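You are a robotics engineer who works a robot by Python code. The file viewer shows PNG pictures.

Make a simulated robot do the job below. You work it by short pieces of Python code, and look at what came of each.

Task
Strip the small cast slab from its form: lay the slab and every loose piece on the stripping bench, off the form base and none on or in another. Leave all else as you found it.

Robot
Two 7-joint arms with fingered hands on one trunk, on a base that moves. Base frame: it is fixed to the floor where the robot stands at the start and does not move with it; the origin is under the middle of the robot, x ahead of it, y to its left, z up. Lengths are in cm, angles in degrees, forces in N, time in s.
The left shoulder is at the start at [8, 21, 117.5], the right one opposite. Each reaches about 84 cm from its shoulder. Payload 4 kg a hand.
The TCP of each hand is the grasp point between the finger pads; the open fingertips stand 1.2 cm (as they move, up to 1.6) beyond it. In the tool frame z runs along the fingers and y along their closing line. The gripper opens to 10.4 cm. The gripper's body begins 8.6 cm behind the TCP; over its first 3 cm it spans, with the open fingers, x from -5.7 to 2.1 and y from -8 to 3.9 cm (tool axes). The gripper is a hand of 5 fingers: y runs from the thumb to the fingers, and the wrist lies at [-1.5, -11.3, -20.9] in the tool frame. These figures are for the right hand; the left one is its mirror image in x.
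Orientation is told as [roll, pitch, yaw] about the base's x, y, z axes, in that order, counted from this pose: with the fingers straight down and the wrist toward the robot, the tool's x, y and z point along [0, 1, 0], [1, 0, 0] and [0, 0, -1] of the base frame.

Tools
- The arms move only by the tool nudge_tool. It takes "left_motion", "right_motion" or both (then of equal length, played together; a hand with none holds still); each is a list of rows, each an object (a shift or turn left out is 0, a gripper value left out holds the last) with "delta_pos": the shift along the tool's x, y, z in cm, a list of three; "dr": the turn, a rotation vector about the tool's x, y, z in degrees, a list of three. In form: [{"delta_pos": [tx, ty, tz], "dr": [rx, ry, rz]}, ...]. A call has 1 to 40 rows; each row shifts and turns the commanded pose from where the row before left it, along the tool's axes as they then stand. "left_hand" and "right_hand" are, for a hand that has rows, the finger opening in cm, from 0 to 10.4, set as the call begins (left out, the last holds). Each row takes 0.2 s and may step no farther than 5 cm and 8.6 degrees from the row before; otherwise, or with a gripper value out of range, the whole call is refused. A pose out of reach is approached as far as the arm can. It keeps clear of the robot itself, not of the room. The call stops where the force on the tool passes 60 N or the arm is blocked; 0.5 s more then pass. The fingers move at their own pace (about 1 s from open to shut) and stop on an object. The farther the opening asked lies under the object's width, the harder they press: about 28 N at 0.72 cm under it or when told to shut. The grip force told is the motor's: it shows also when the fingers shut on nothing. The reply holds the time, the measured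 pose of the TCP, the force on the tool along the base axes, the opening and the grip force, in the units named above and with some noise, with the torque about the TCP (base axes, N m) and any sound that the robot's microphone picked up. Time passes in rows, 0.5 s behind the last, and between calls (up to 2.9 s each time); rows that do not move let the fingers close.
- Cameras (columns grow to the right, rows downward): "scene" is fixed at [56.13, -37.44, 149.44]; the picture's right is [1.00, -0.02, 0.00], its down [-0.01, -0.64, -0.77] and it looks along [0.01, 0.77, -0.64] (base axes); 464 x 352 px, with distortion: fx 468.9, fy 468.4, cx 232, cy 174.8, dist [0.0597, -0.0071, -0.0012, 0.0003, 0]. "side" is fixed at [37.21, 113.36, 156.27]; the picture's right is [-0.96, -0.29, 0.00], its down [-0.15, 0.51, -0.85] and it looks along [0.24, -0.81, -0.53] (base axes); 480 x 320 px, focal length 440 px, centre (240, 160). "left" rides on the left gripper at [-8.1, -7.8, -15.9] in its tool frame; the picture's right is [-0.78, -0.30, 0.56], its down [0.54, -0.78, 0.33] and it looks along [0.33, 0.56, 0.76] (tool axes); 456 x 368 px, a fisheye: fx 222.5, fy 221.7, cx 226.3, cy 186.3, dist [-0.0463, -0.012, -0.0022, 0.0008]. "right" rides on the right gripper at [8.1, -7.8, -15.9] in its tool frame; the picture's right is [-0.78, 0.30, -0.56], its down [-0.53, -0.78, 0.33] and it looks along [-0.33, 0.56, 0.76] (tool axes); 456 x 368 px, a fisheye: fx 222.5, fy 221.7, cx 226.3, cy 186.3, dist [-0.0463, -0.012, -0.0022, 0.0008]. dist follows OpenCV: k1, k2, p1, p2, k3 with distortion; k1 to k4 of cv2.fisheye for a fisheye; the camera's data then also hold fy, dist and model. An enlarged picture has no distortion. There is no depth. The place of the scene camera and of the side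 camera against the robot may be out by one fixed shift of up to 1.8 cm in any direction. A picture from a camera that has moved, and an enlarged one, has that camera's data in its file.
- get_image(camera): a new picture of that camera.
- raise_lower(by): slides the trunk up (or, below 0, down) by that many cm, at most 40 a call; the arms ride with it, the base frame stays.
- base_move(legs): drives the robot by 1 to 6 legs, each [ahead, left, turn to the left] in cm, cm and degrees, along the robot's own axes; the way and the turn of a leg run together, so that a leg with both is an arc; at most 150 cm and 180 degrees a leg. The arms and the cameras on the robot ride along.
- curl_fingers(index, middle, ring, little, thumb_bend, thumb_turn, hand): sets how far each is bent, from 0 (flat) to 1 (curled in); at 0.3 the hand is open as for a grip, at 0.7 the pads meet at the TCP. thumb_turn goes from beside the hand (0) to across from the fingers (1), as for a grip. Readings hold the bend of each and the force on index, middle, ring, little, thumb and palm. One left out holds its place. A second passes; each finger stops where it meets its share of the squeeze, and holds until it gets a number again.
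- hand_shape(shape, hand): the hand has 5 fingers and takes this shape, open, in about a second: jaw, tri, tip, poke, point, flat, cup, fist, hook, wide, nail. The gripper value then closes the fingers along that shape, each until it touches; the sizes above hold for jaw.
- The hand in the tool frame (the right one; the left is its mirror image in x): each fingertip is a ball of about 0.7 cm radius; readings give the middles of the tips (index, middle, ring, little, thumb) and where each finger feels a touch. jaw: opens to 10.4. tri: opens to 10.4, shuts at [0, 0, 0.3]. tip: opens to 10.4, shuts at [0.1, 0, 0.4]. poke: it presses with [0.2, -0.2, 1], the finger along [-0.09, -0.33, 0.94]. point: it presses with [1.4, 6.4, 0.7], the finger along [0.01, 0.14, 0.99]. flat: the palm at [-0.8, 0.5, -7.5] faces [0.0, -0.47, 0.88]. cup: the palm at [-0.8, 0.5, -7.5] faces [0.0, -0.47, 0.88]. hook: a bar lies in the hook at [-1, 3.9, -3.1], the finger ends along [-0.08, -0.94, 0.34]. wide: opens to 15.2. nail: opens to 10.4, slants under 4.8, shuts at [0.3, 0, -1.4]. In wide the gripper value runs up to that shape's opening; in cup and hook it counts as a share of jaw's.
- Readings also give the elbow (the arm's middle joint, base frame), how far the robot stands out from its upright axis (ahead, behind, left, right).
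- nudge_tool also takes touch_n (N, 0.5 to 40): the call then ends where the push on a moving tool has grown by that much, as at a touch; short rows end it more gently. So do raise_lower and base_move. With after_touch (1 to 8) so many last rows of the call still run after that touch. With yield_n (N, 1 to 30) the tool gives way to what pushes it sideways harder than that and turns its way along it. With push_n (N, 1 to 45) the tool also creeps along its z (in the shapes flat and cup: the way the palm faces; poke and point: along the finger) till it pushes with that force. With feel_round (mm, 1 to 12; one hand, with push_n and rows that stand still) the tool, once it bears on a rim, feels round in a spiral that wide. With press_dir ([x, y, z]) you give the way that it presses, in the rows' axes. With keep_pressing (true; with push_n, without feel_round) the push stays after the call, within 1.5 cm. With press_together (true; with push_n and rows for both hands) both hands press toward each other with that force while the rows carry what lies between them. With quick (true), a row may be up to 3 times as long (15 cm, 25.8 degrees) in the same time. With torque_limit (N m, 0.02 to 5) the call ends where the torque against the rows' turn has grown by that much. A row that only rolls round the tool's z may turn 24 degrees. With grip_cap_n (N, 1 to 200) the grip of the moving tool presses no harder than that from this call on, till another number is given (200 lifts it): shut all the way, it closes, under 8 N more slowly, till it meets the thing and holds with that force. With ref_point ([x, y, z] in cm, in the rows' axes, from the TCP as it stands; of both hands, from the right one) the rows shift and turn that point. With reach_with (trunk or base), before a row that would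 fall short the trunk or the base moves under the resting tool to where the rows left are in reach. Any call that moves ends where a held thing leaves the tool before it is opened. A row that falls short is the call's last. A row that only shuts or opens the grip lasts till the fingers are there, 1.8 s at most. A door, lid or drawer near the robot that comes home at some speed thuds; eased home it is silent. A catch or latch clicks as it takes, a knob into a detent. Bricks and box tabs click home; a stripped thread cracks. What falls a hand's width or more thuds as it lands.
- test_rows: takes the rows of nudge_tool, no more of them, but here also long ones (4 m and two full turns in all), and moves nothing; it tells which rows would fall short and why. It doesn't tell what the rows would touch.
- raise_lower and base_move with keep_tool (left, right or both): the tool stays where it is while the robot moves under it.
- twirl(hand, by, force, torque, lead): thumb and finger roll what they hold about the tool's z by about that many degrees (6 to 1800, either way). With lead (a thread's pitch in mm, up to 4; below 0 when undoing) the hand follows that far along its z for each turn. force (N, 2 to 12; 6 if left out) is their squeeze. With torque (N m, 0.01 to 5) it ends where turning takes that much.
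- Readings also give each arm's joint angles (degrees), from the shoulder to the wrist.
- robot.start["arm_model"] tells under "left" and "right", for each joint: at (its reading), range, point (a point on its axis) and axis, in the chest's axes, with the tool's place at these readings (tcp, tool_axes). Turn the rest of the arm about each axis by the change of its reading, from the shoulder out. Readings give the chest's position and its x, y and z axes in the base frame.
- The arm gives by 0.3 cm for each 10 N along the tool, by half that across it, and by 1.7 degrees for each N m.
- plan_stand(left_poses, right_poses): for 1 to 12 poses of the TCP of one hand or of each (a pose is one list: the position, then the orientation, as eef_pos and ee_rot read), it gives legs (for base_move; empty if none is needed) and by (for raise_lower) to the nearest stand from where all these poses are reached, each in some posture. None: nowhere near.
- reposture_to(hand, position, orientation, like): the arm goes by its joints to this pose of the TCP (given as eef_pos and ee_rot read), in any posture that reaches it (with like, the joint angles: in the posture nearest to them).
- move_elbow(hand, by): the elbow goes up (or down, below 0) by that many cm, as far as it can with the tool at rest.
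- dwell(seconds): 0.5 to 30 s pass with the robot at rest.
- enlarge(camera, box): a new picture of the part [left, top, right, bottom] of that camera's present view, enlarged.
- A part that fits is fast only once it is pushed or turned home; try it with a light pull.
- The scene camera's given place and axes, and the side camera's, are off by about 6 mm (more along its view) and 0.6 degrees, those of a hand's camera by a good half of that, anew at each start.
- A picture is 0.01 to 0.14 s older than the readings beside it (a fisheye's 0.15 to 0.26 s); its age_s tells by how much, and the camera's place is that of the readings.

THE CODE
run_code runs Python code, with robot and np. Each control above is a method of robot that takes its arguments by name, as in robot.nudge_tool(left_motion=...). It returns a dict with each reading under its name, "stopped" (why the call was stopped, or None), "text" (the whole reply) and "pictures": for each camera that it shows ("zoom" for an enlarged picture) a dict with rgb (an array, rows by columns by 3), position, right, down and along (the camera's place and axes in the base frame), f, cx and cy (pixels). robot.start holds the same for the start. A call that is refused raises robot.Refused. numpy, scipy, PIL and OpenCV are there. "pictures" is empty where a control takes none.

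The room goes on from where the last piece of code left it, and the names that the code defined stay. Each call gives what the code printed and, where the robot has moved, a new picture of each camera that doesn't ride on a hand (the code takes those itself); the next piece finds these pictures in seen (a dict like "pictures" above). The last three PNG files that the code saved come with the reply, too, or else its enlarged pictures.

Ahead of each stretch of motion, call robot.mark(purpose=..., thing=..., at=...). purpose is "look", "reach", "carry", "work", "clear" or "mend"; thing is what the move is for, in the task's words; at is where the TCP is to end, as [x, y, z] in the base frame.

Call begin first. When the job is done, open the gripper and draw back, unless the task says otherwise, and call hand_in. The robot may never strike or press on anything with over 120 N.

Request:
begin()

```text
The code runs in /workdir/runs/start0.
t: 0.0
left_eef_pos: [37.64, 32.09, 110.08]
left_ee_rot: [-0.1, 0.0, 0.0]
left_wrist_force: [0.5, -0.9, -0.1]
left_moment: [0.03, -0.03, -0.02]
left_width: 10.34
left_finger_force: 0.0
left_shape: jaw
left_bend: [0.3, 0.3, 0.3, 0.3, 0.3, 0.97]
left_finger forces: [0.0, 0.0, 0.1, 0.0, 0.0, 0.1]
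left_fingertips: [[-0.62, 5.74, 0.26], [1.04, 5.89, 0.39], [2.79, 6.02, -0.04], [4.34, 5.71, -1.94], [-0.04, -5.91, 0.21]]
left_joint angles: [71.1, 72.2, -35.6, 121.7, 74.5, -115.3, 28.6]
left_elbow: [15.85, 47.86, 107.19]
right_eef_pos: [45.06, -5.42, 101.59]
right_ee_rot: [-0.1, 0.2, 0.0]
right_wrist_force: [0.2, 0.8, 0.1]
right_moment: [0.06, 0.03, 0.03]
right_width: 10.37
right_finger_force: 0.0
right_shape: jaw
right_bend: [0.3, 0.3, 0.3, 0.3, 0.3, 0.97]
right_finger forces: [0.1, 0.0, 0.0, 0.0, 0.1, 0.0]
right_fingertips: [[0.67, 5.8, 0.34], [-1.07, 5.93, 0.39], [-2.8, 5.87, -0.03], [-4.31, 5.68, -1.88], [-0.05, -5.91, 0.15]]
right_joint angles: [-48.0, 46.0, 23.0, 113.6, -35.6, -115.2, -1.2]
right_elbow: [20.81, -5.39, 95.38]
trunk travel left (down, up): [-55.0, 29.0]
robot x, y, heading: [-0.16, 0.32, -0.0]
stands out: [52.7, 27.0, 55.5, 30.0]
chest position: [0.23, 0.23, 117.5]
chest axes: [[1.0, 0.0, -0.002], [0.0, 1.0, -0.0014], [0.002, 0.0014, 1.0]]
at 0 s; pictures: scene, side
```

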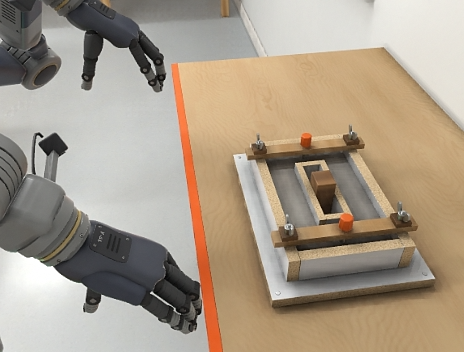

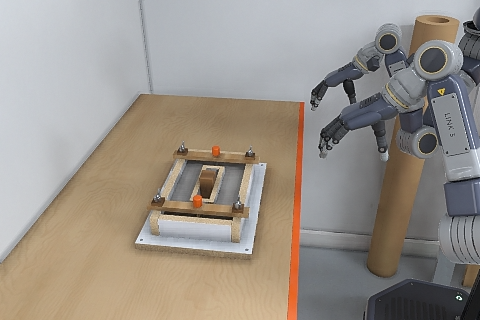

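```python
from PIL import Image
import cv2, os
print(robot.start.keys())
def save(p,name,scale=1):
    im=Image.fromarray(p['rgb'])
    if scale!=1: im=im.resize((int(im.width*scale),int(im.height*scale)),Image.LANCZOS)
    im.save(name)
r=robot.enlarge(camera='scene',box=[220,110,450,320]); z1=r['pictures']['zoom']; print({k:v for k,v in z1.items() if k!='rgb'}, z1['rgb'].shape); print(r['text'])
r=robot.enlarge(camera='side',box=[120,130,290,270]); z2=r['pictures']['zoom']; print({k:v for k,v in z2.items() if k!='rgb'}, z2['rgb'].shape)
```

```text
dict_keys(['stopped', 'text', 't', 'left_eef_pos', 'left_ee_rot', 'left_wrist_force', 'left_moment', 'left_width', 'left_finger_force', 'left_shape', 'left_bend', 'left_finger forces', 'left_fingertips', 'left_joint angles', 'left_elbow', 'right_eef_pos', 'right_ee_rot', 'right_wrist_force', 'right_moment', 'right_width', 'right_finger_force', 'right_shape', 'right_bend', 'right_finger forces', 'right_fingertips', 'right_joint angles', 'right_elbow', 'trunk travel left (down, up)', 'robot x, y, heading', 'stands out', 'chest position', 'chest axes', 'pictures', 'arm_model'])
{'position': array([ 56.13, -37.44, 149.44]), 'right': array([ 0.9999, -0.0168,  0.    ]), 'down': array([-0.0108, -0.6424, -0.7663]), 'along': array([ 0.0129,  0.7662, -0.6424]), 'f': 793.2, 'cx': 70.9, 'cy': 109.5, 'age_s': 0.039} (354, 464, 3)
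1.69 times; it has an f, cx and cy of its own
{'position': array([ 37.21, 113.36, 156.27]), 'right': array([-0.9579, -0.287 ,  0.    ]), 'down': array([-0.1514,  0.5053, -0.8495]), 'along': array([ 0.2439, -0.8138, -0.5275]), 'f': 1004.8, 'cx': 320.0, 'cy': 68.6, 'age_s': 0.029} (320, 480, 3)
at 0 s; pictures: 002_zoom.png, 003_zoom.png
```

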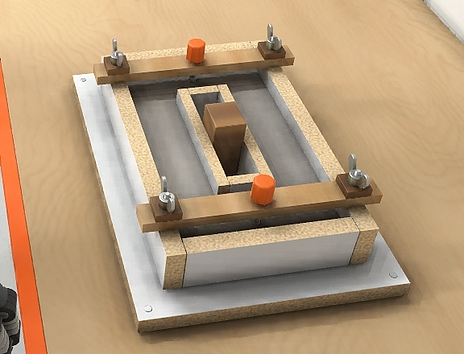

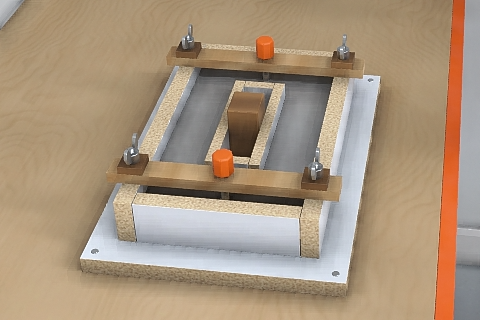

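```python
def zoom(cam,box,name=None,scale=2):
    r=robot.enlarge(camera=cam,box=box); p=r['pictures']['zoom']
    if name: save(p,name,scale)
    return p
a=zoom('scene',[265,195,345,255],'a.png')
b=zoom('scene',[340,190,425,255],'b.png')
c=zoom('scene',[275,150,365,225],'c.png')
```

```text
at 0 s; pictures: a.png, b.png, c.png
```

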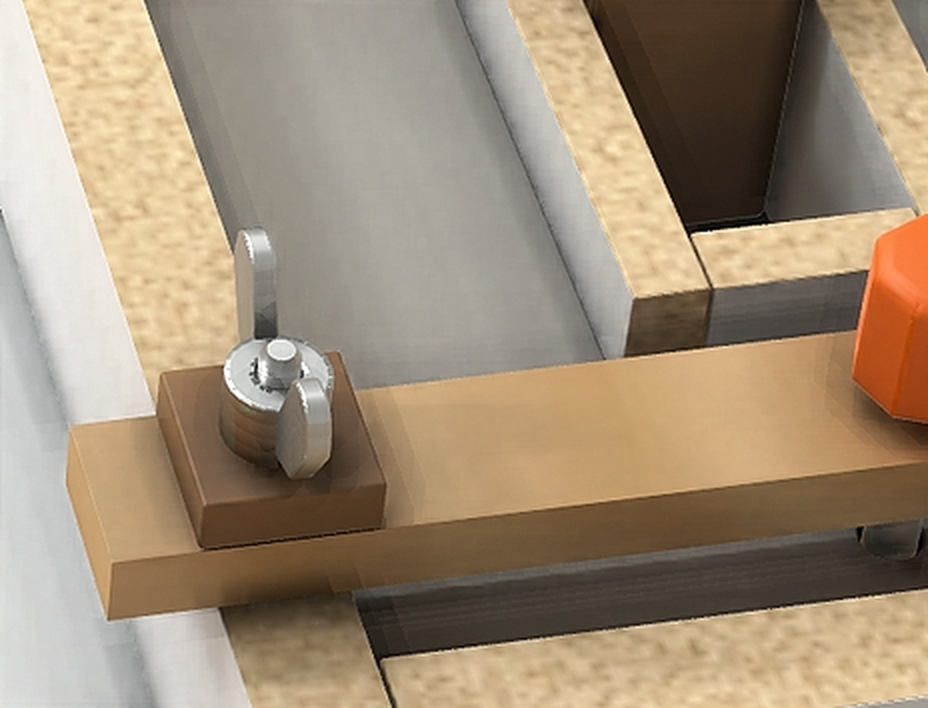

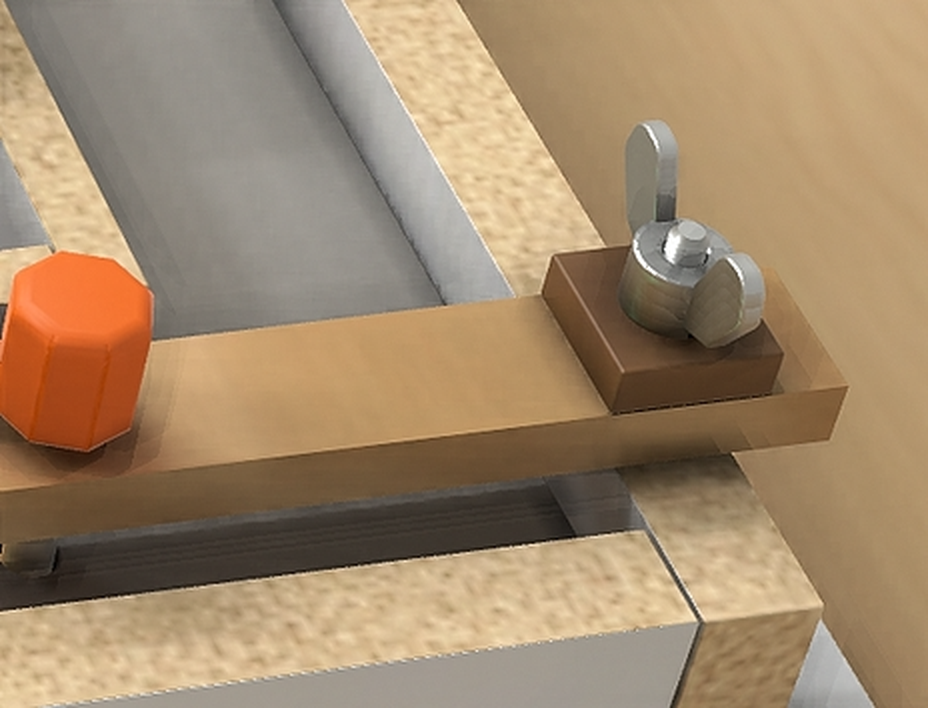

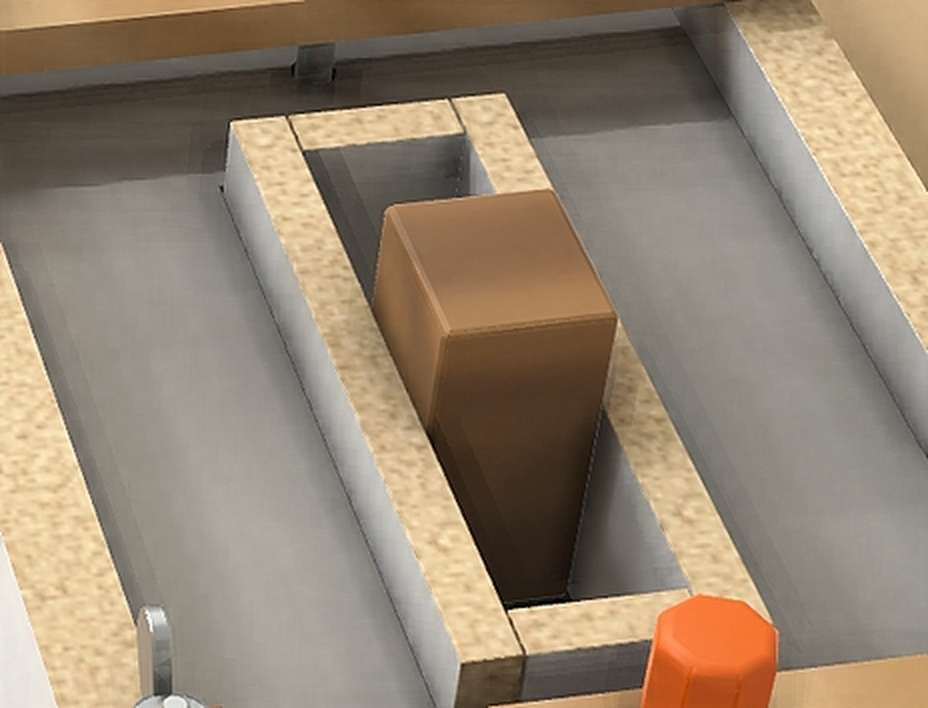

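```python
d=zoom('side',[140,185,215,250],'a.png')
e=zoom('side',[195,185,270,255],'b.png')
f=zoom('side',[170,140,265,205],'c.png')
```

```text
at 0 s; pictures: a.png, b.png, c.png
```

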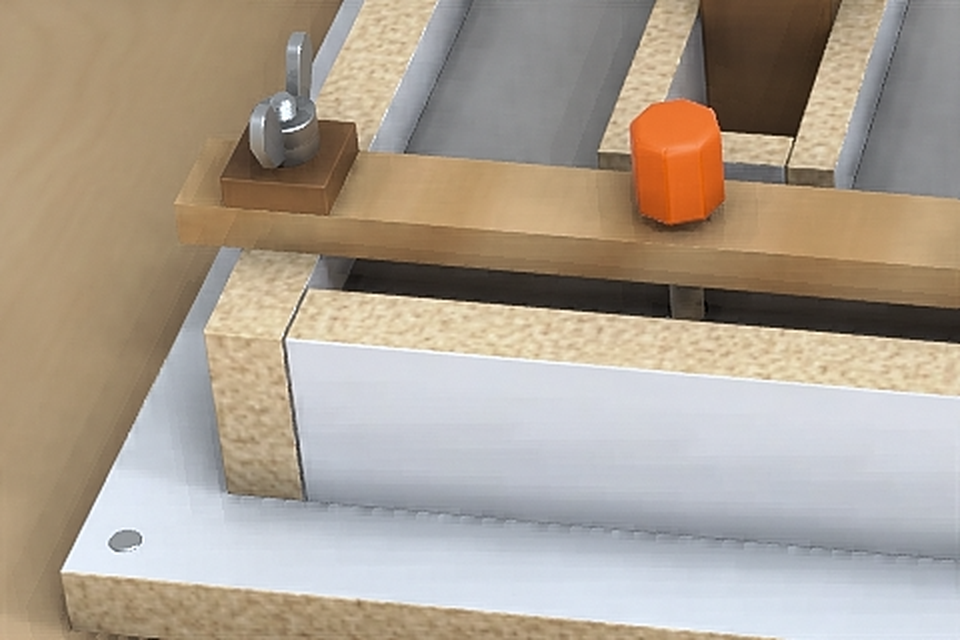

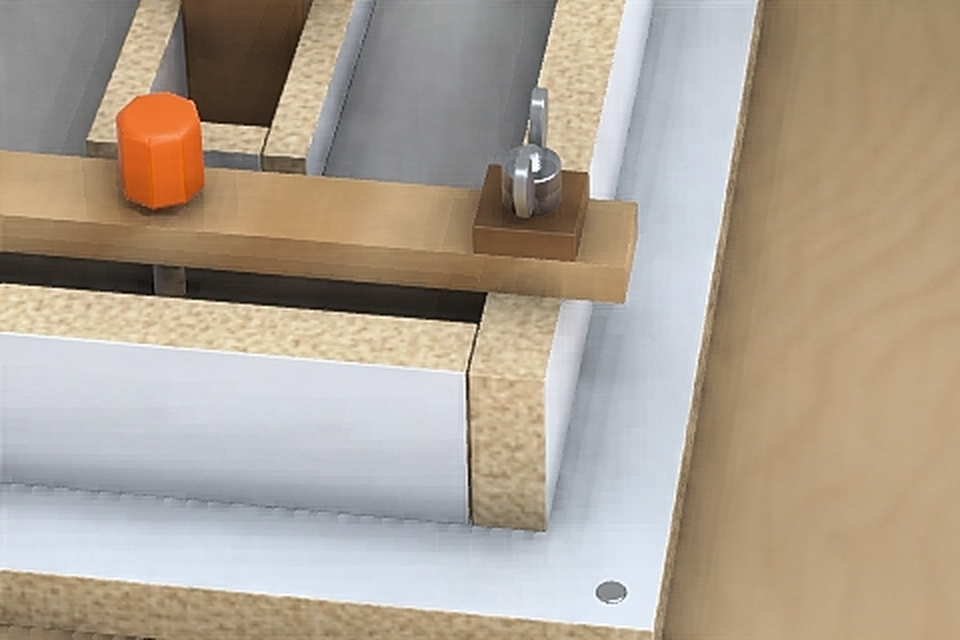

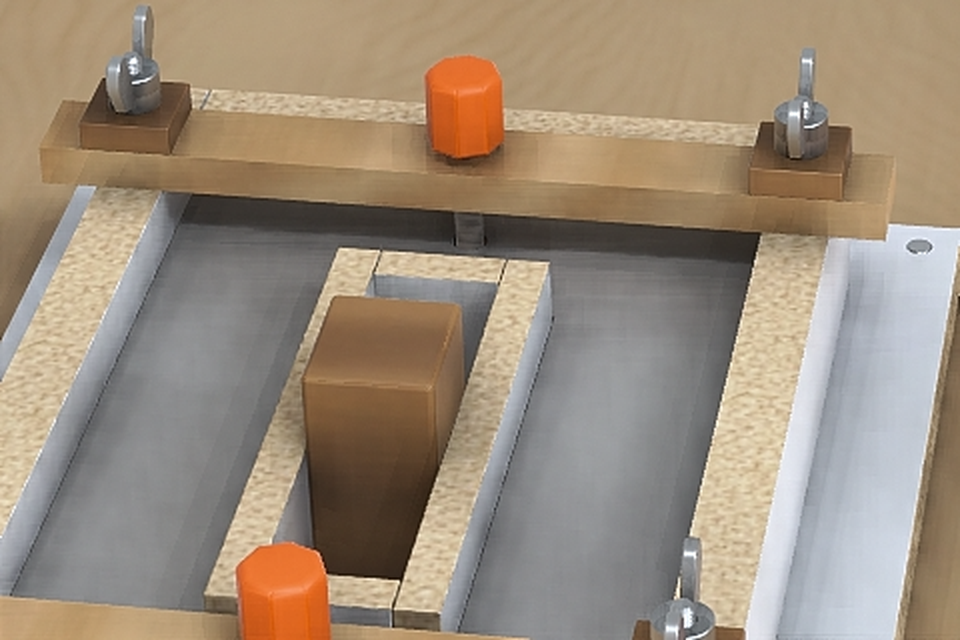

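```python
L=robot.get_image(camera='left')['pictures']['left']; R=robot.get_image(camera='right')['pictures']['right']
print({k:v for k,v in R.items() if k!='rgb'})
save(L,'a.png',2); save(R,'b.png',2)
print(robot.start['arm_model'])
```

```text
{'position': array([ 37.22,   2.66, 117.54]), 'right': array([ 0.2968, -0.7757,  0.5569]), 'down': array([-0.7769, -0.5353, -0.3314]), 'along': array([ 0.5552, -0.3343, -0.7616]), 'f': 222.5, 'cx': 226.3, 'cy': 186.3, 'fy': 221.7, 'dist': array([-0.0463, -0.012 , -0.0022,  0.0008]), 'model': 'fisheye', 'age_s': 0.201}
{'left': {'at': [71.12, 72.22, -35.64, 121.67, 74.52, -115.3, 28.63], 'range': [[-107.0, 107.0], [-66.0, 124.0], [-147.0, 147.0], [2.0, 147.0], [-164.0, 164.0], [-115.0, 115.0], [-172.0, 172.0]], 'point': [[7.75, 20.82, 7.06], [7.76, 20.83, 0.06], [10.54, 28.95, -2.68], [15.76, 47.79, -10.6], [18.17, 42.03, -3.03], [25.8, 33.16, 13.68], [30.03, 33.17, 8.1]], 'axis': [[-0.002, -0.0014, 1.0], [0.9462, -0.3235, 0.0015], [-0.3087, -0.9015, 0.3035], [0.7126, -0.4305, -0.554], [-0.3741, 0.4348, -0.8191], [-0.3818, -0.8771, -0.2912], [-0.6042, -0.0015, 0.7968]], 'slides': [False, False, False, False, False, False, False], 'tcp': [37.21, 31.7, -7.21], 'tool_axes': [[0.0, 1.0, 0.0019], [1.0, 0.0, 0.003], [0.003, 0.0019, -1.0]]}, 'right': {'at': [-48.0, 46.05, 23.05, 113.64, -35.64, -115.24, -1.22], 'range': [[-107.0, 107.0], [-66.0, 124.0], [-147.0, 147.0], [2.0, 147.0], [-164.0, 164.0], [-115.0, 115.0], [-172.0, 172.0]], 'point': [[7.75, -21.18, 7.0], [7.76, -21.17, 0.0], [12.11, -16.34, -6.24], [20.82, -5.51, -22.1], [23.81, -6.86, -12.86], [33.26, -7.29, 5.22], [37.48, -7.28, -0.36]], 'axis': [[0.002, 0.0014, -1.0], [0.7431, -0.6691, 0.0006], [0.4831, 0.536, -0.6923], [0.5026, -0.8173, -0.282], [0.4631, -0.021, 0.8861],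 [-0.017, -0.9997, -0.0148], [0.6041, 0.0015, -0.7969]], 'slides': [False, False, False, False, False, False, False], 'tcp': [44.66, -5.75, -15.67], 'tool_axes': [[0.0, 1.0, 0.002], [1.0, 0.0, 0.0029], [0.0029, 0.002, -1.0]]}}
at 0 s; pictures: a.png, b.png
```

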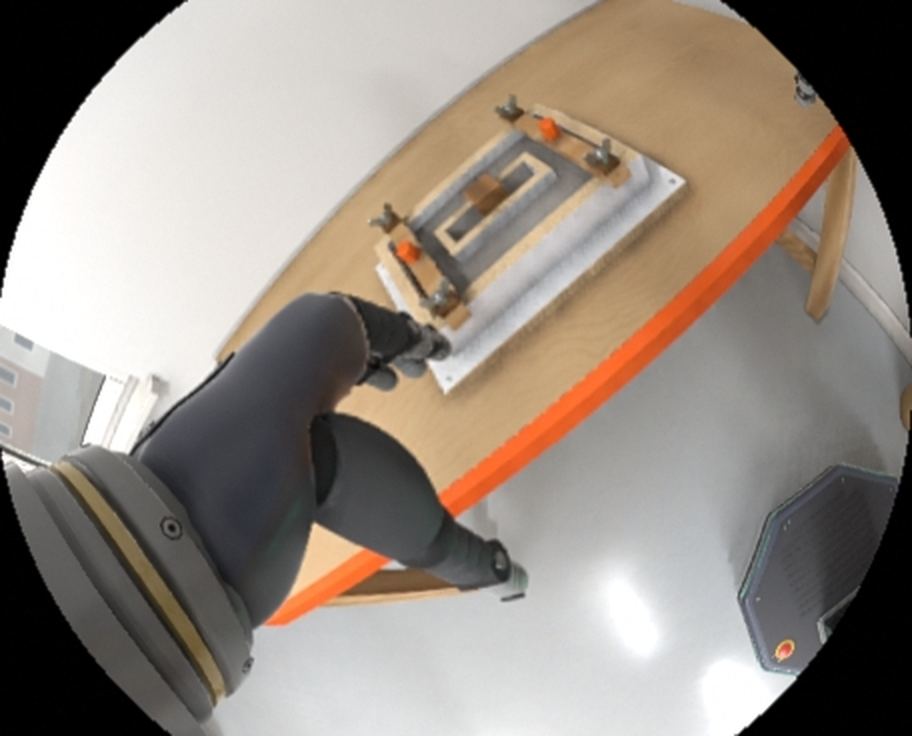

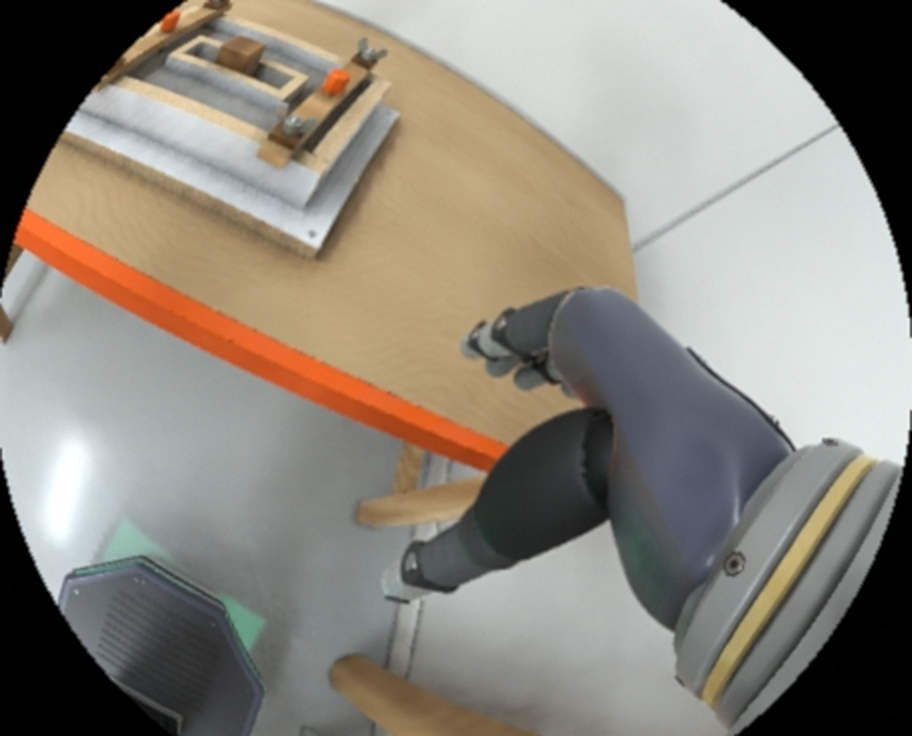

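```python
zl=zoom('left',[175,35,355,205],'a.png')
zr=zoom('right',[30,0,210,140],'b.png')
for z in (zl,zr): print({k:v for k,v in z.items() if k!='rgb'}, z['rgb'].shape)
```

```text
{'position': array([ 29.79,  23.87, 125.88]), 'right': array([-0.2964, -0.7764, -0.5563]), 'down': array([-0.7775,  0.5343, -0.3316]), 'along': array([ 0.5547,  0.3343, -0.7619]), 'f': 385.0, 'cx': 112.8, 'cy': 411.5, 'age_s': 0.195} (456, 456, 3)
{'position': array([ 37.22,   2.66, 117.54]), 'right': array([ 0.2968, -0.7757,  0.5569]), 'down': array([-0.7769, -0.5353, -0.3314]), 'along': array([ 0.5552, -0.3343, -0.7616]), 'f': 220.3, 'cx': 472.2, 'cy': 472.2, 'age_s': 0.201} (456, 456, 3)
at 0 s; pictures: a.png, b.png
```

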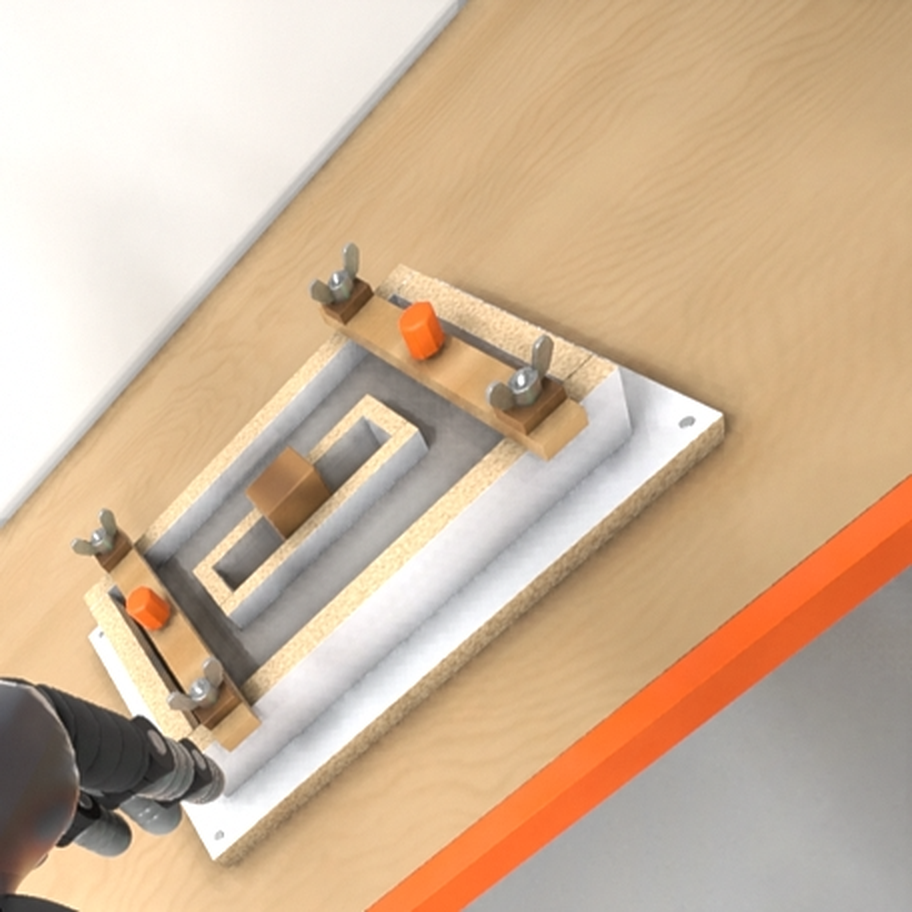

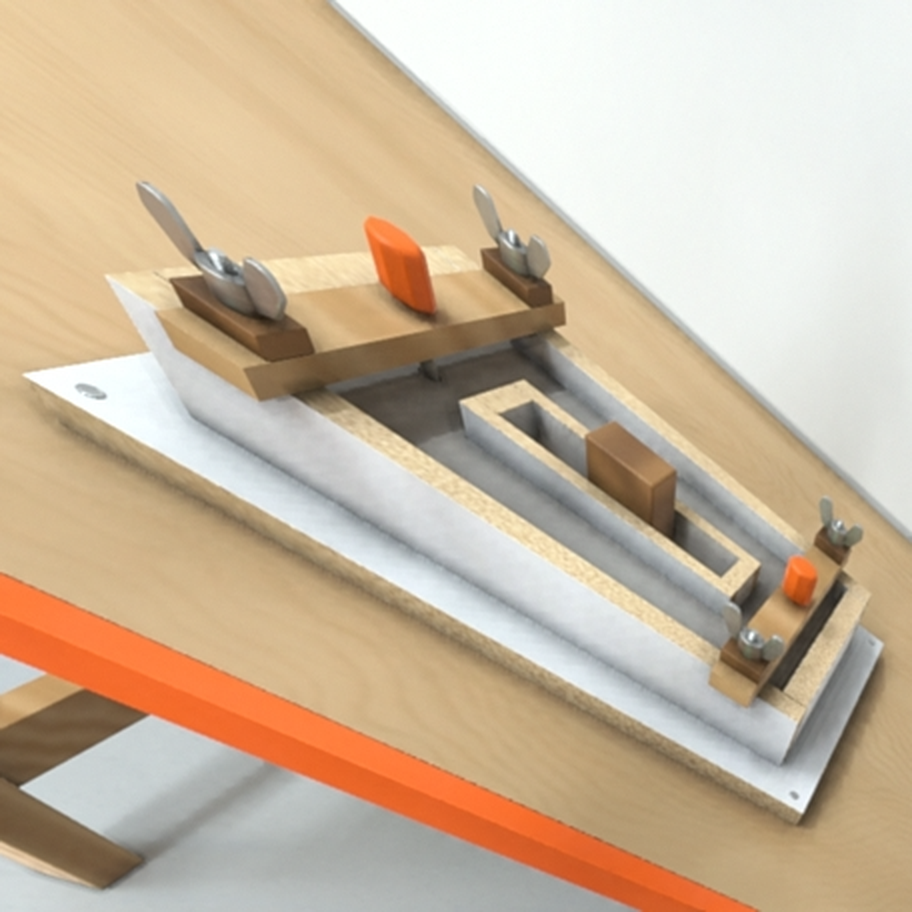

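```python
from scipy.spatial.transform import Rotation as Rot
from scipy.optimize import least_squares
np.set_printoptions(precision=2,suppress=True,linewidth=150)
def ray(p,U,V,s=2):
    u=(U+0.5)/s-0.5; v=(V+0.5)/s-0.5
    x=(u-p['cx'])/p['f']; y=(v-p['cy'])/p.get('fy',p['f'])
    if 'dist' in p and p['dist'] is not None:
        K=np.array([[p['f'],0,p['cx']],[0,p.get('fy',p['f']),p['cy']],[0,0,1.]])
        if p.get('model')=='fisheye':
            x,y=cv2.fisheye.undistortPoints(np.array([[[u,v]]],float),K,np.array(p['dist'],float)).ravel()
        else:
            x,y=cv2.undistortPoints(np.array([[[u,v]]],float),K,np.array(p['dist'],float)).ravel()
    d=np.array(p['along'])+x*np.array(p['right'])+y*np.array(p['down'])
    return np.array(p['position'],float),d/np.linalg.norm(d)
def tri(rays):
    A=np.zeros((3,3));b=np.zeros(3)
    for o,d in rays:
        M=np.eye(3)-np.outer(d,d);A+=M;b+=M@o
    X=np.linalg.solve(A,b)
    return X,[round(float(np.linalg.norm(np.cross(X-o,d))),2) for o,d in rays]
obs={
'S1':[('scene',z1,148,309,1),('left',zl,686,422,2),('right',zr,794,795,2),('side',f,919,246,2)],
'S2':[('scene',z1,393,276,1),('right',zr,871,644,2)],
'S3':[('scene',z1,84,79,1),('left',zl,219,835,2),('right',zr,90,391,2),('side',e,611,592,2)],
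'S4':[('left',zl,100,634,2),('side',d,125,541,2)],
'N1':[('scene',a,281,350,2),('side',f,801,100,2),('left',zl,517,382,2),('right',zr,747,637,2)],
'N2':[('scene',b,690,233,2),('side',f,131,58,2),('left',zl,335,277,2),('right',zr,836,526,2)],
'N4':[('side',d,282,100,2),('left',zl,95,540,2),('right',zr,510,236,2)],
'P1':[('scene',b,80,290,2),('side',f,464,73,2),('left',zl,417,317,2),('right',zr,800,566,2)],
'P2':[('scene',z1,196,43,1),('side',d,675,123,2),('left',zl,142,601,2),('right',zr,388,232,2)],
}
for k,o in obs.items():
    print(k,*tri([ray(*x[1:]) for x in o]), tri([ray(*x[1:]) for x in o if x[0] in('left','right')])[0] if sum(x[0] in('left','right') for x in o)==2 else '')
```

```text
S1 [63.12  6.91 87.11] [1.12, 0.4, 0.17, 0.85] [62.82  6.73 87.31]
S2 [88.4  10.85 86.79] [0.35, 0.35] 
S3 [57.94 42.27 86.87] [1.36, 0.46, 0.16, 1.06] [57.33 41.49 87.5 ]
S4 [81.78 45.76 86.71] [0.53, 0.53] 
N1 [64.91 13.71 95.42] [1.23, 0.69, 0.42, 0.22] [64.29 13.57 95.58]
N2 [83.75 16.39 95.42] [1.07, 0.72, 0.4, 0.25] [82.43 16.22 95.93]
N4 [79.8  39.16 95.27] [0.37, 0.15, 0.32] [79.48 38.87 95.65]
P1 [74.27 14.99 95.77] [1.13, 0.75, 0.59, 0.22] [72.84 14.77 96.49]
P2 [70.95 37.72 95.61] [1.14, 0.84, 0.59, 0.38] [69.52 36.78 96.46]
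at 0 s; pictures: none, as the robot has not moved
```

```python
g=zoom('scene',[228,122,308,182],'a.png')
h=zoom('scene',[295,115,375,175],'b.png')
i_=zoom('scene',[255,240,345,312],'c.png')
```

```text
at 0 s; pictures: a.png, b.png, c.png
```

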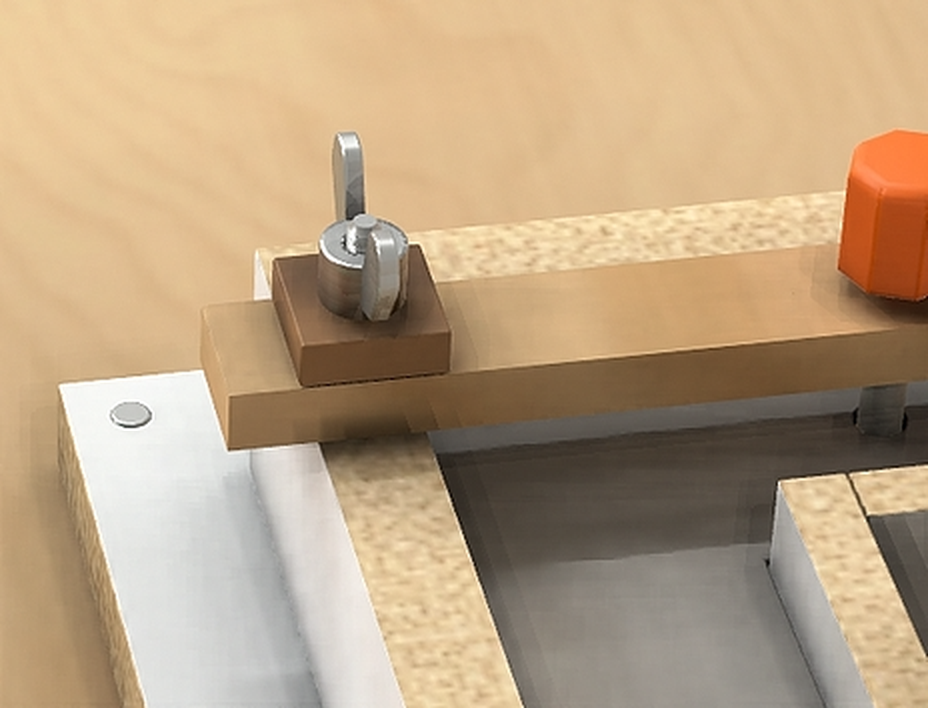

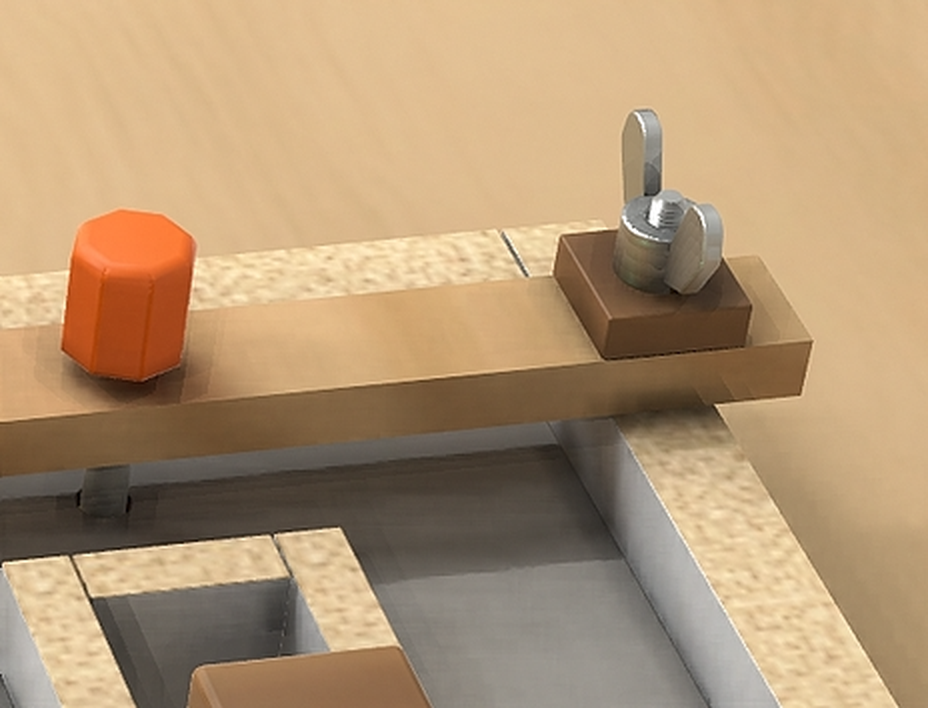

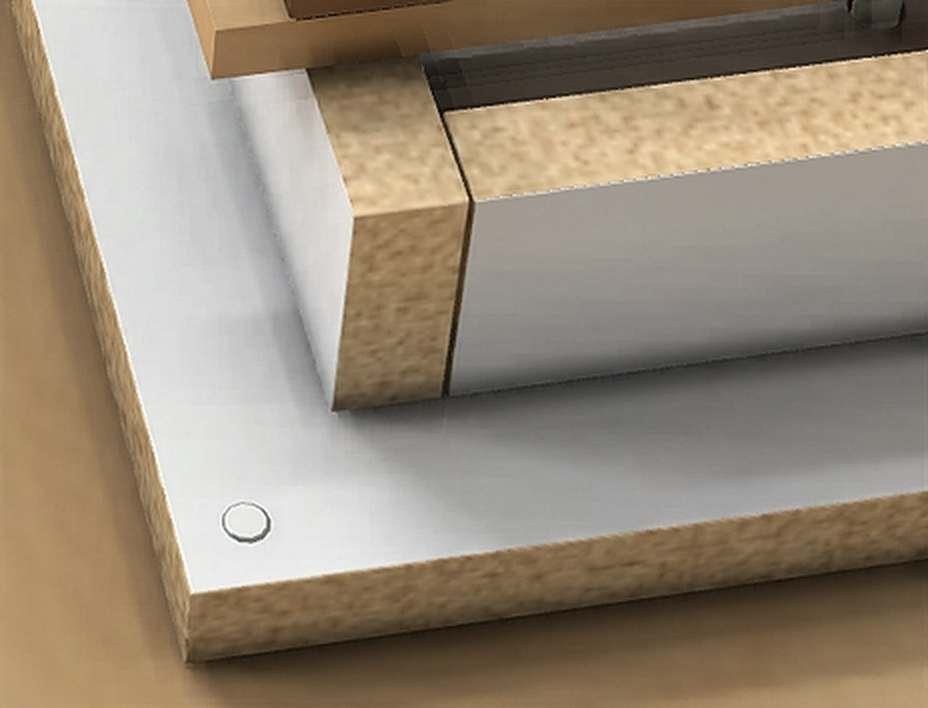

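```python
j=zoom('scene',[360,225,445,300],'a.png')
k_=zoom('left',[245,40,345,125],'b.png')
l_=zoom('left',[180,65,280,170],'c.png')
```

```text
at 0 s; pictures: a.png, b.png, c.png
```

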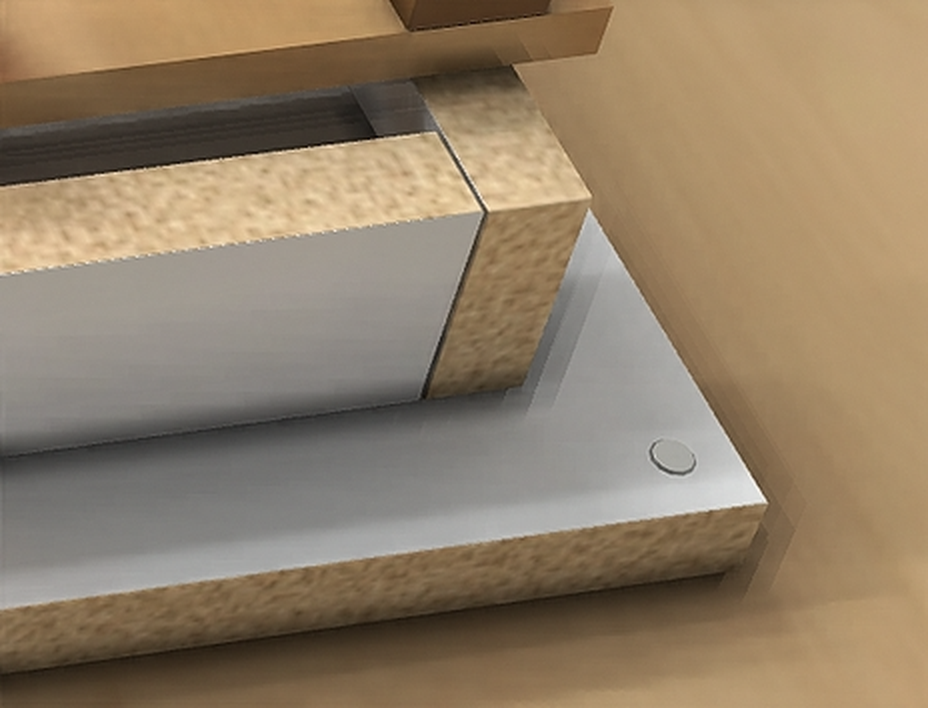

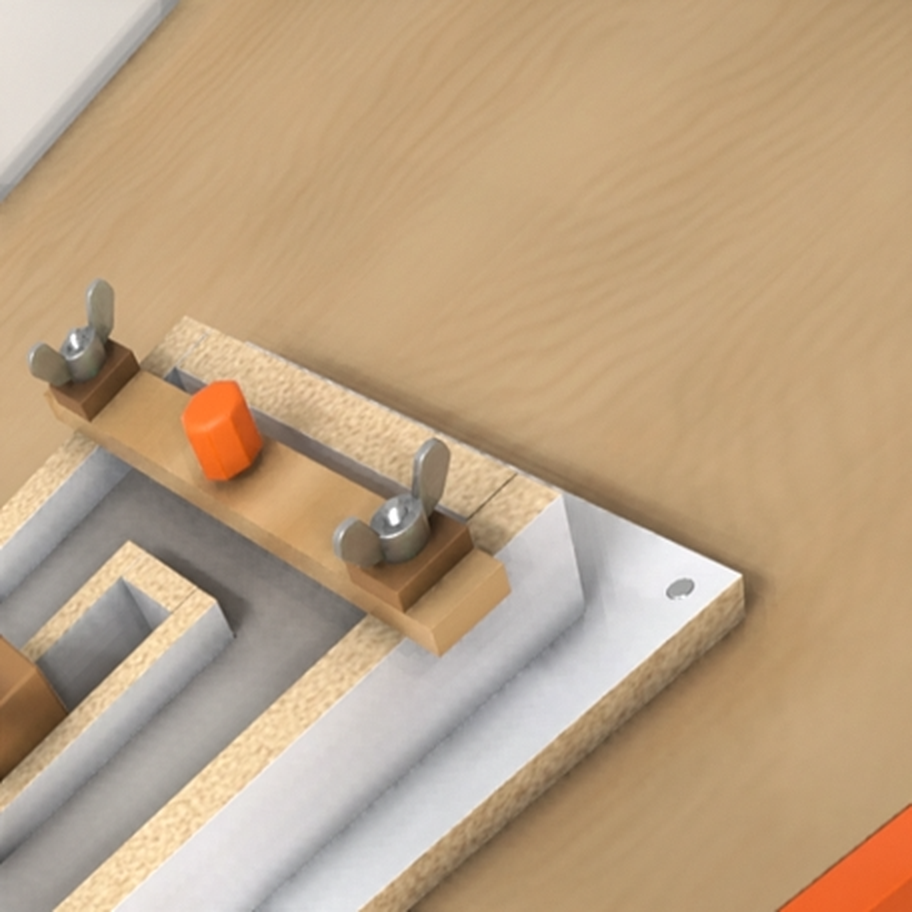

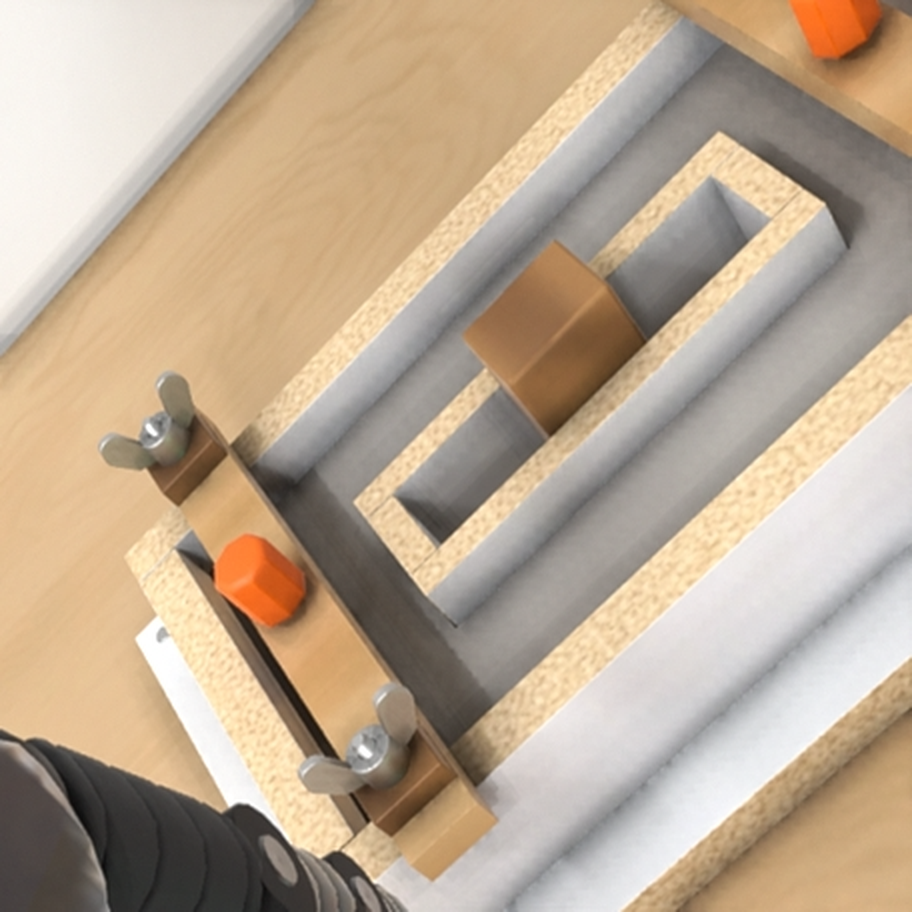

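```python
for p,cn in [(z1,'scene'),(a,'scene'),(b,'scene'),(c,'scene'),(g,'scene'),(h,'scene'),(i_,'scene'),(j,'scene'),(z2,'side'),(d,'side'),(e,'side'),(f,'side'),(zl,'left'),(k_,'left'),(l_,'left'),(zr,'right')]: p['cam']=cn
O={
'Bnr':[(i_,191,594),(k_,742,575),(zr,797,811)],
'Bfr':[(j,767,502),(zr,883,645)],
'Bnl':[(g,60,385),(zl,216,860),(zr,23,375),(e,654,632)],
'Bfl':[(d,62,571),(l_,136,639)],
'Bnr_b':[(i_,188,661),(k_,745,617)],
'S1':[(i_,246,521),(k_,680,588),(zr,794,795),(f,919,246)],
'S2':[(j,673,456),(zr,871,644)],
'S3':[(g,131,413),(zl,219,835),(zr,90,391),(e,611,592)],
'S4':[(d,125,540),(l_,163,634)],
'LN_tor':[(i_,354,218),(k_,561,491),(zr,796,722)],
'LN_bor':[(i_,334,410),(k_,584,607),(zr,783,764)],
'LN_tir':[(i_,469,202),(k_,516,472)],
'LN_tol':[(g,255,250),(e,546,378),(zr,105,275)],
'LN_bol':[(e,546,531),(zr,190,413)],
'LF_tor':[(j,591,198),(k_,186,317),(zr,869,590)],
'LF_tol':[(d,205,331),(l_,126,555),(h,600,220),(zr,455,246)],
'LF_til':[(d,285,338),(h,500,229)],
'R_nr':[(a,113,562),(k_,506,562),(f,895,157)],
'R_nl':[(a,70,427),(k_,432,628),(f,891,202)],
'R_fr':[(b,848,386),(f,63,101)],
'R_fl':[(b,771,268),(k_,45,395),(f,40,147)],
'L_nr':[(g,231,396),(e,637,203)],
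'L_nl':[(g,202,308),(e,632,259)],
'L_fl':[(d,175,204),(h,757,256)],
'L_fr':[(h,812,341),(d,208,140)],
'C_nr':[(c,461,662),(l_,824,204),(k_,217,601),(f,549,262)],
'C_nl':[(c,231,122),(g,779,481),(h,4,563),(l_,426,597),(f,441,614)],
'C_fl':[(c,504,93),(h,339,528),(l_,354,502),(f,205,595)],
'C_fr':[(l_,720,131),(k_,130,541),(f,339,248)],
'W_nr':[(c,446,335),(l_,606,280),(f,461,304)],
'W_nl':[(c,386,207),(l_,510,385),(f,435,388)],
'W_fl':[(c,551,189),(l_,463,336),(f,303,380)],
'W_fr':[(c,617,316),(l_,555,240),(f,333,296)],
'N1':[(a,281,350),(k_,394,508),(f,801,100)],
'N2':[(b,690,233),(k_,73,338),(f,131,58)],
'N3':[(g,364,221),(l_,364,752)],
'N4':[(h,670,196),(l_,149,430),(d,282,100)],
'P1':[(b,79,292),(f,464,73),(k_,214,402),(zr,800,566)],
'P2':[(h,135,240),(d,675,123),(l_,241,563),(zr,388,232)],
}
cams=['scene','side','left','right']
names=list(O)
X0=np.array([tri([ray(*o) for o in O[n]])[0] for n in names])
def corr_ray(o,d,cam,C):
    k=cams.index(cam); t=C[6*k:6*k+3].copy(); w=C[6*k+3:6*k+6]
    if k<2: t=t+C[24:27]
    return o+t,Rot.from_rotvec(np.radians(w)).apply(d)
RAYS=[(ni,o[0]['cam'],*ray(*o),o[0]['f']) for ni,n in enumerate(names) for o in O[n]]
lev=[['Bnr','Bfr','Bnl','Bfl'],['S1','S2','S3','S4'],['LN_tor','LN_tir','LN_tol','LF_tor','LF_tol','LF_til'],['R_nr','R_nl','R_fr','R_fl','L_nr','L_nl','L_fl','L_fr']]
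def res(x):
    C=x[:27];X=x[27:].reshape(-1,3);r=[]
    for ni,cam,o,d_,ff in RAYS:
        o2,d2=corr_ray(o,d_,cam,C); v=X[ni]-o2
        r+=list(np.cross(v/np.linalg.norm(v),d2)*min(ff,1500)/1.0)
    sig=np.array([.4]*3+[.4]*3+[.4]*3+[.4]*3+[.2]*3+[.22]*3+[.2]*3+[.22]*3+[.9]*3)
    r+=list(C/sig)
    for gset in lev:
        z=np.array([X[names.index(n),2] for n in gset]); r+=list((z-z.mean())/0.03)
    return np.array(r)
sol=least_squares(res,np.r_[np.zeros(27),X0.ravel()],loss='soft_l1')
C=sol.x[:27];X=dict(zip(names,sol.x[27:].reshape(-1,3)))
print(C[:24].reshape(4,6),C[24:],sol.cost)
ctr=np.mean([X[n] for n in ['Bnr','Bfr','Bnl','Bfl']],0)
vv=X['Bnl']-X['Bnr']+X['Bfl']-X['Bfr']; yaw=np.degrees(np.arctan2(-vv[0],vv[1])); print(ctr,yaw)
RF=Rot.from_euler('z',yaw,degrees=True).as_matrix()
for n in names:
    print(n,X[n],RF.T@(X[n]-ctr),[round(float(np.linalg.norm(np.cross(X[n]-q[0],q[1]))),2) for q in [corr_ray(*ray(*o),o[0]['cam'],C) for o in O[n]]])
```

```text
[[-0.43 -0.03 -0.09 -0.02  0.02  0.65]
 [ 0.36 -0.1   0.07  0.18 -0.36  0.11]
 [ 0.07  0.2   0.13 -0.18  0.12  0.24]
 [-0.06 -0.13 -0.12 -0.03  0.15 -0.02]] [-0.13 -0.91 -0.09] 25.723818849540102
[72.48 26.23 86.84] 8.889176651127253
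Bnr [62.07  5.41 86.84] [-13.5  -18.96  -0.  ] [0.01, 0.02, 0.3]
Bfr [88.75  9.59 86.85] [ 13.5  -18.95   0.  ] [0.01, 0.21]
Bnl [56.23 42.89 86.84] [-13.48  18.97  -0.01] [0.01, 0.09, 0.03, 0.02]
Bfl [82.87 47.03 86.85] [13.48 18.94  0.01] [0.03, 0.07]
Bnr_b [62.12  5.41 85.  ] [-13.45 -18.97  -1.85] [0.01, 0.04]
S1 [63.06  6.72 86.93] [-12.32 -17.82   0.08] [0.0, 0.02, 0.11, 0.02]
S2 [87.39 10.53 86.93] [ 12.3  -17.82   0.09] [0.01, 0.26]
S3 [57.58 41.94 86.92] [-12.3   17.82   0.08] [0.03, 0.04, 0.07, 0.02]
S4 [81.9  45.73 86.93] [12.32 17.8   0.09] [0.02, 0.04]
LN_tor [64.64  8.87 91.88] [-10.43 -15.94   5.04] [0.02, 0.04, 0.1]
LN_bor [64.69  8.85 87.01] [-10.38 -15.97   0.17] [0.02, 0.06, 0.3]
LN_tir [66.49  9.19 91.88] [ -8.55 -15.91   5.04] [0.03, 0.06]
LN_tol [59.71 40.28 91.88] [-10.45  15.86   5.03] [0.02, 0.02, 0.01]
LN_bol [59.75 40.36 86.96] [-10.4   15.93   0.11] [0.01, 0.07]
LF_tor [85.2  12.12 91.88] [ 10.39 -15.91   5.04] [0.01, 0.03, 0.31]
LF_tol [80.3  43.49 91.89] [10.39 15.85  5.04] [0.02, 0.07, 0.04, 0.14]
LF_til [78.39 43.23 91.88] [ 8.47 15.88  5.04] [0.0, 0.01]
R_nr [62.59 11.71 93.08] [-12.02 -12.82   6.24] [0.02, 0.06, 0.04]
R_nl [62.16 14.22 93.09] [-12.05 -10.27   6.25] [0.02, 0.03, 0.1]
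R_fr [86.3  15.44 93.09] [ 11.98 -12.8    6.24] [0.0, 0.01]
R_fl [85.88 17.95 93.09] [ 11.96 -10.25   6.24] [0.01, 0.02, 0.0]
L_nr [59.06 34.48 93.08] [-11.99  10.22   6.23] [0.02, 0.02]
L_nl [58.59 36.8  93.1 ] [-12.09  12.59   6.25] [0.07, 0.06]
L_fl [82.32 40.72 93.08] [11.96 12.79  6.24] [0.01, 0.02]
L_fr [82.73 38.19 93.08] [11.97 10.24  6.23] [0.02, 0.02]
C_nr [70.78 17.93 91.9 ] [-2.96 -7.94  5.05] [0.02, 0.05, 0.04, 0.02]
C_nl [68.33 33.65 91.84] [-2.96  7.97  5.  ] [0.02, 0.01, 0.03, 0.04, 0.03]
C_fl [74.13 34.53 91.87] [2.92 7.95 5.02] [0.01, 0.02, 0.04, 0.01]
C_fr [76.62 18.81 91.87] [ 2.94 -7.97  5.02] [0.02, 0.03, 0.01]
W_nr [71.11 24.03 94.39] [-1.7  -1.96  7.54] [0.03, 0.13, 0.05]
W_nl [70.48 27.87 94.33] [-1.73  1.93  7.49] [0.02, 0.04, 0.04]
W_fl [73.8  28.4  94.31] [1.64 1.94 7.46] [0.01, 0.02, 0.02]
W_fr [74.42 24.6  94.34] [ 1.67 -1.91  7.49] [0.02, 0.01, 0.02]
N1 [64.86 13.4  95.46] [ -9.51 -11.5    8.61] [0.02, 0.1, 0.04]
N2 [83.61 16.35 95.43] [  9.47 -11.48   8.58] [0.01, 0.07, 0.03]
N3 [61.27 36.29 95.2 ] [-9.52 11.67  8.36] [0.14, 0.08]
N4 [80.04 39.14 95.43] [ 9.47 11.59  8.58] [0.03, 0.13, 0.05]
P1 [74.16 14.87 95.7 ] [ -0.1  -11.48   8.85] [0.02, 0.05, 0.14, 0.17]
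P2 [70.67 37.58 95.63] [-0.03 11.5   8.78] [0.03, 0.03, 0.06, 0.16]
at 0 s; pictures: none, as the robot has not moved
```

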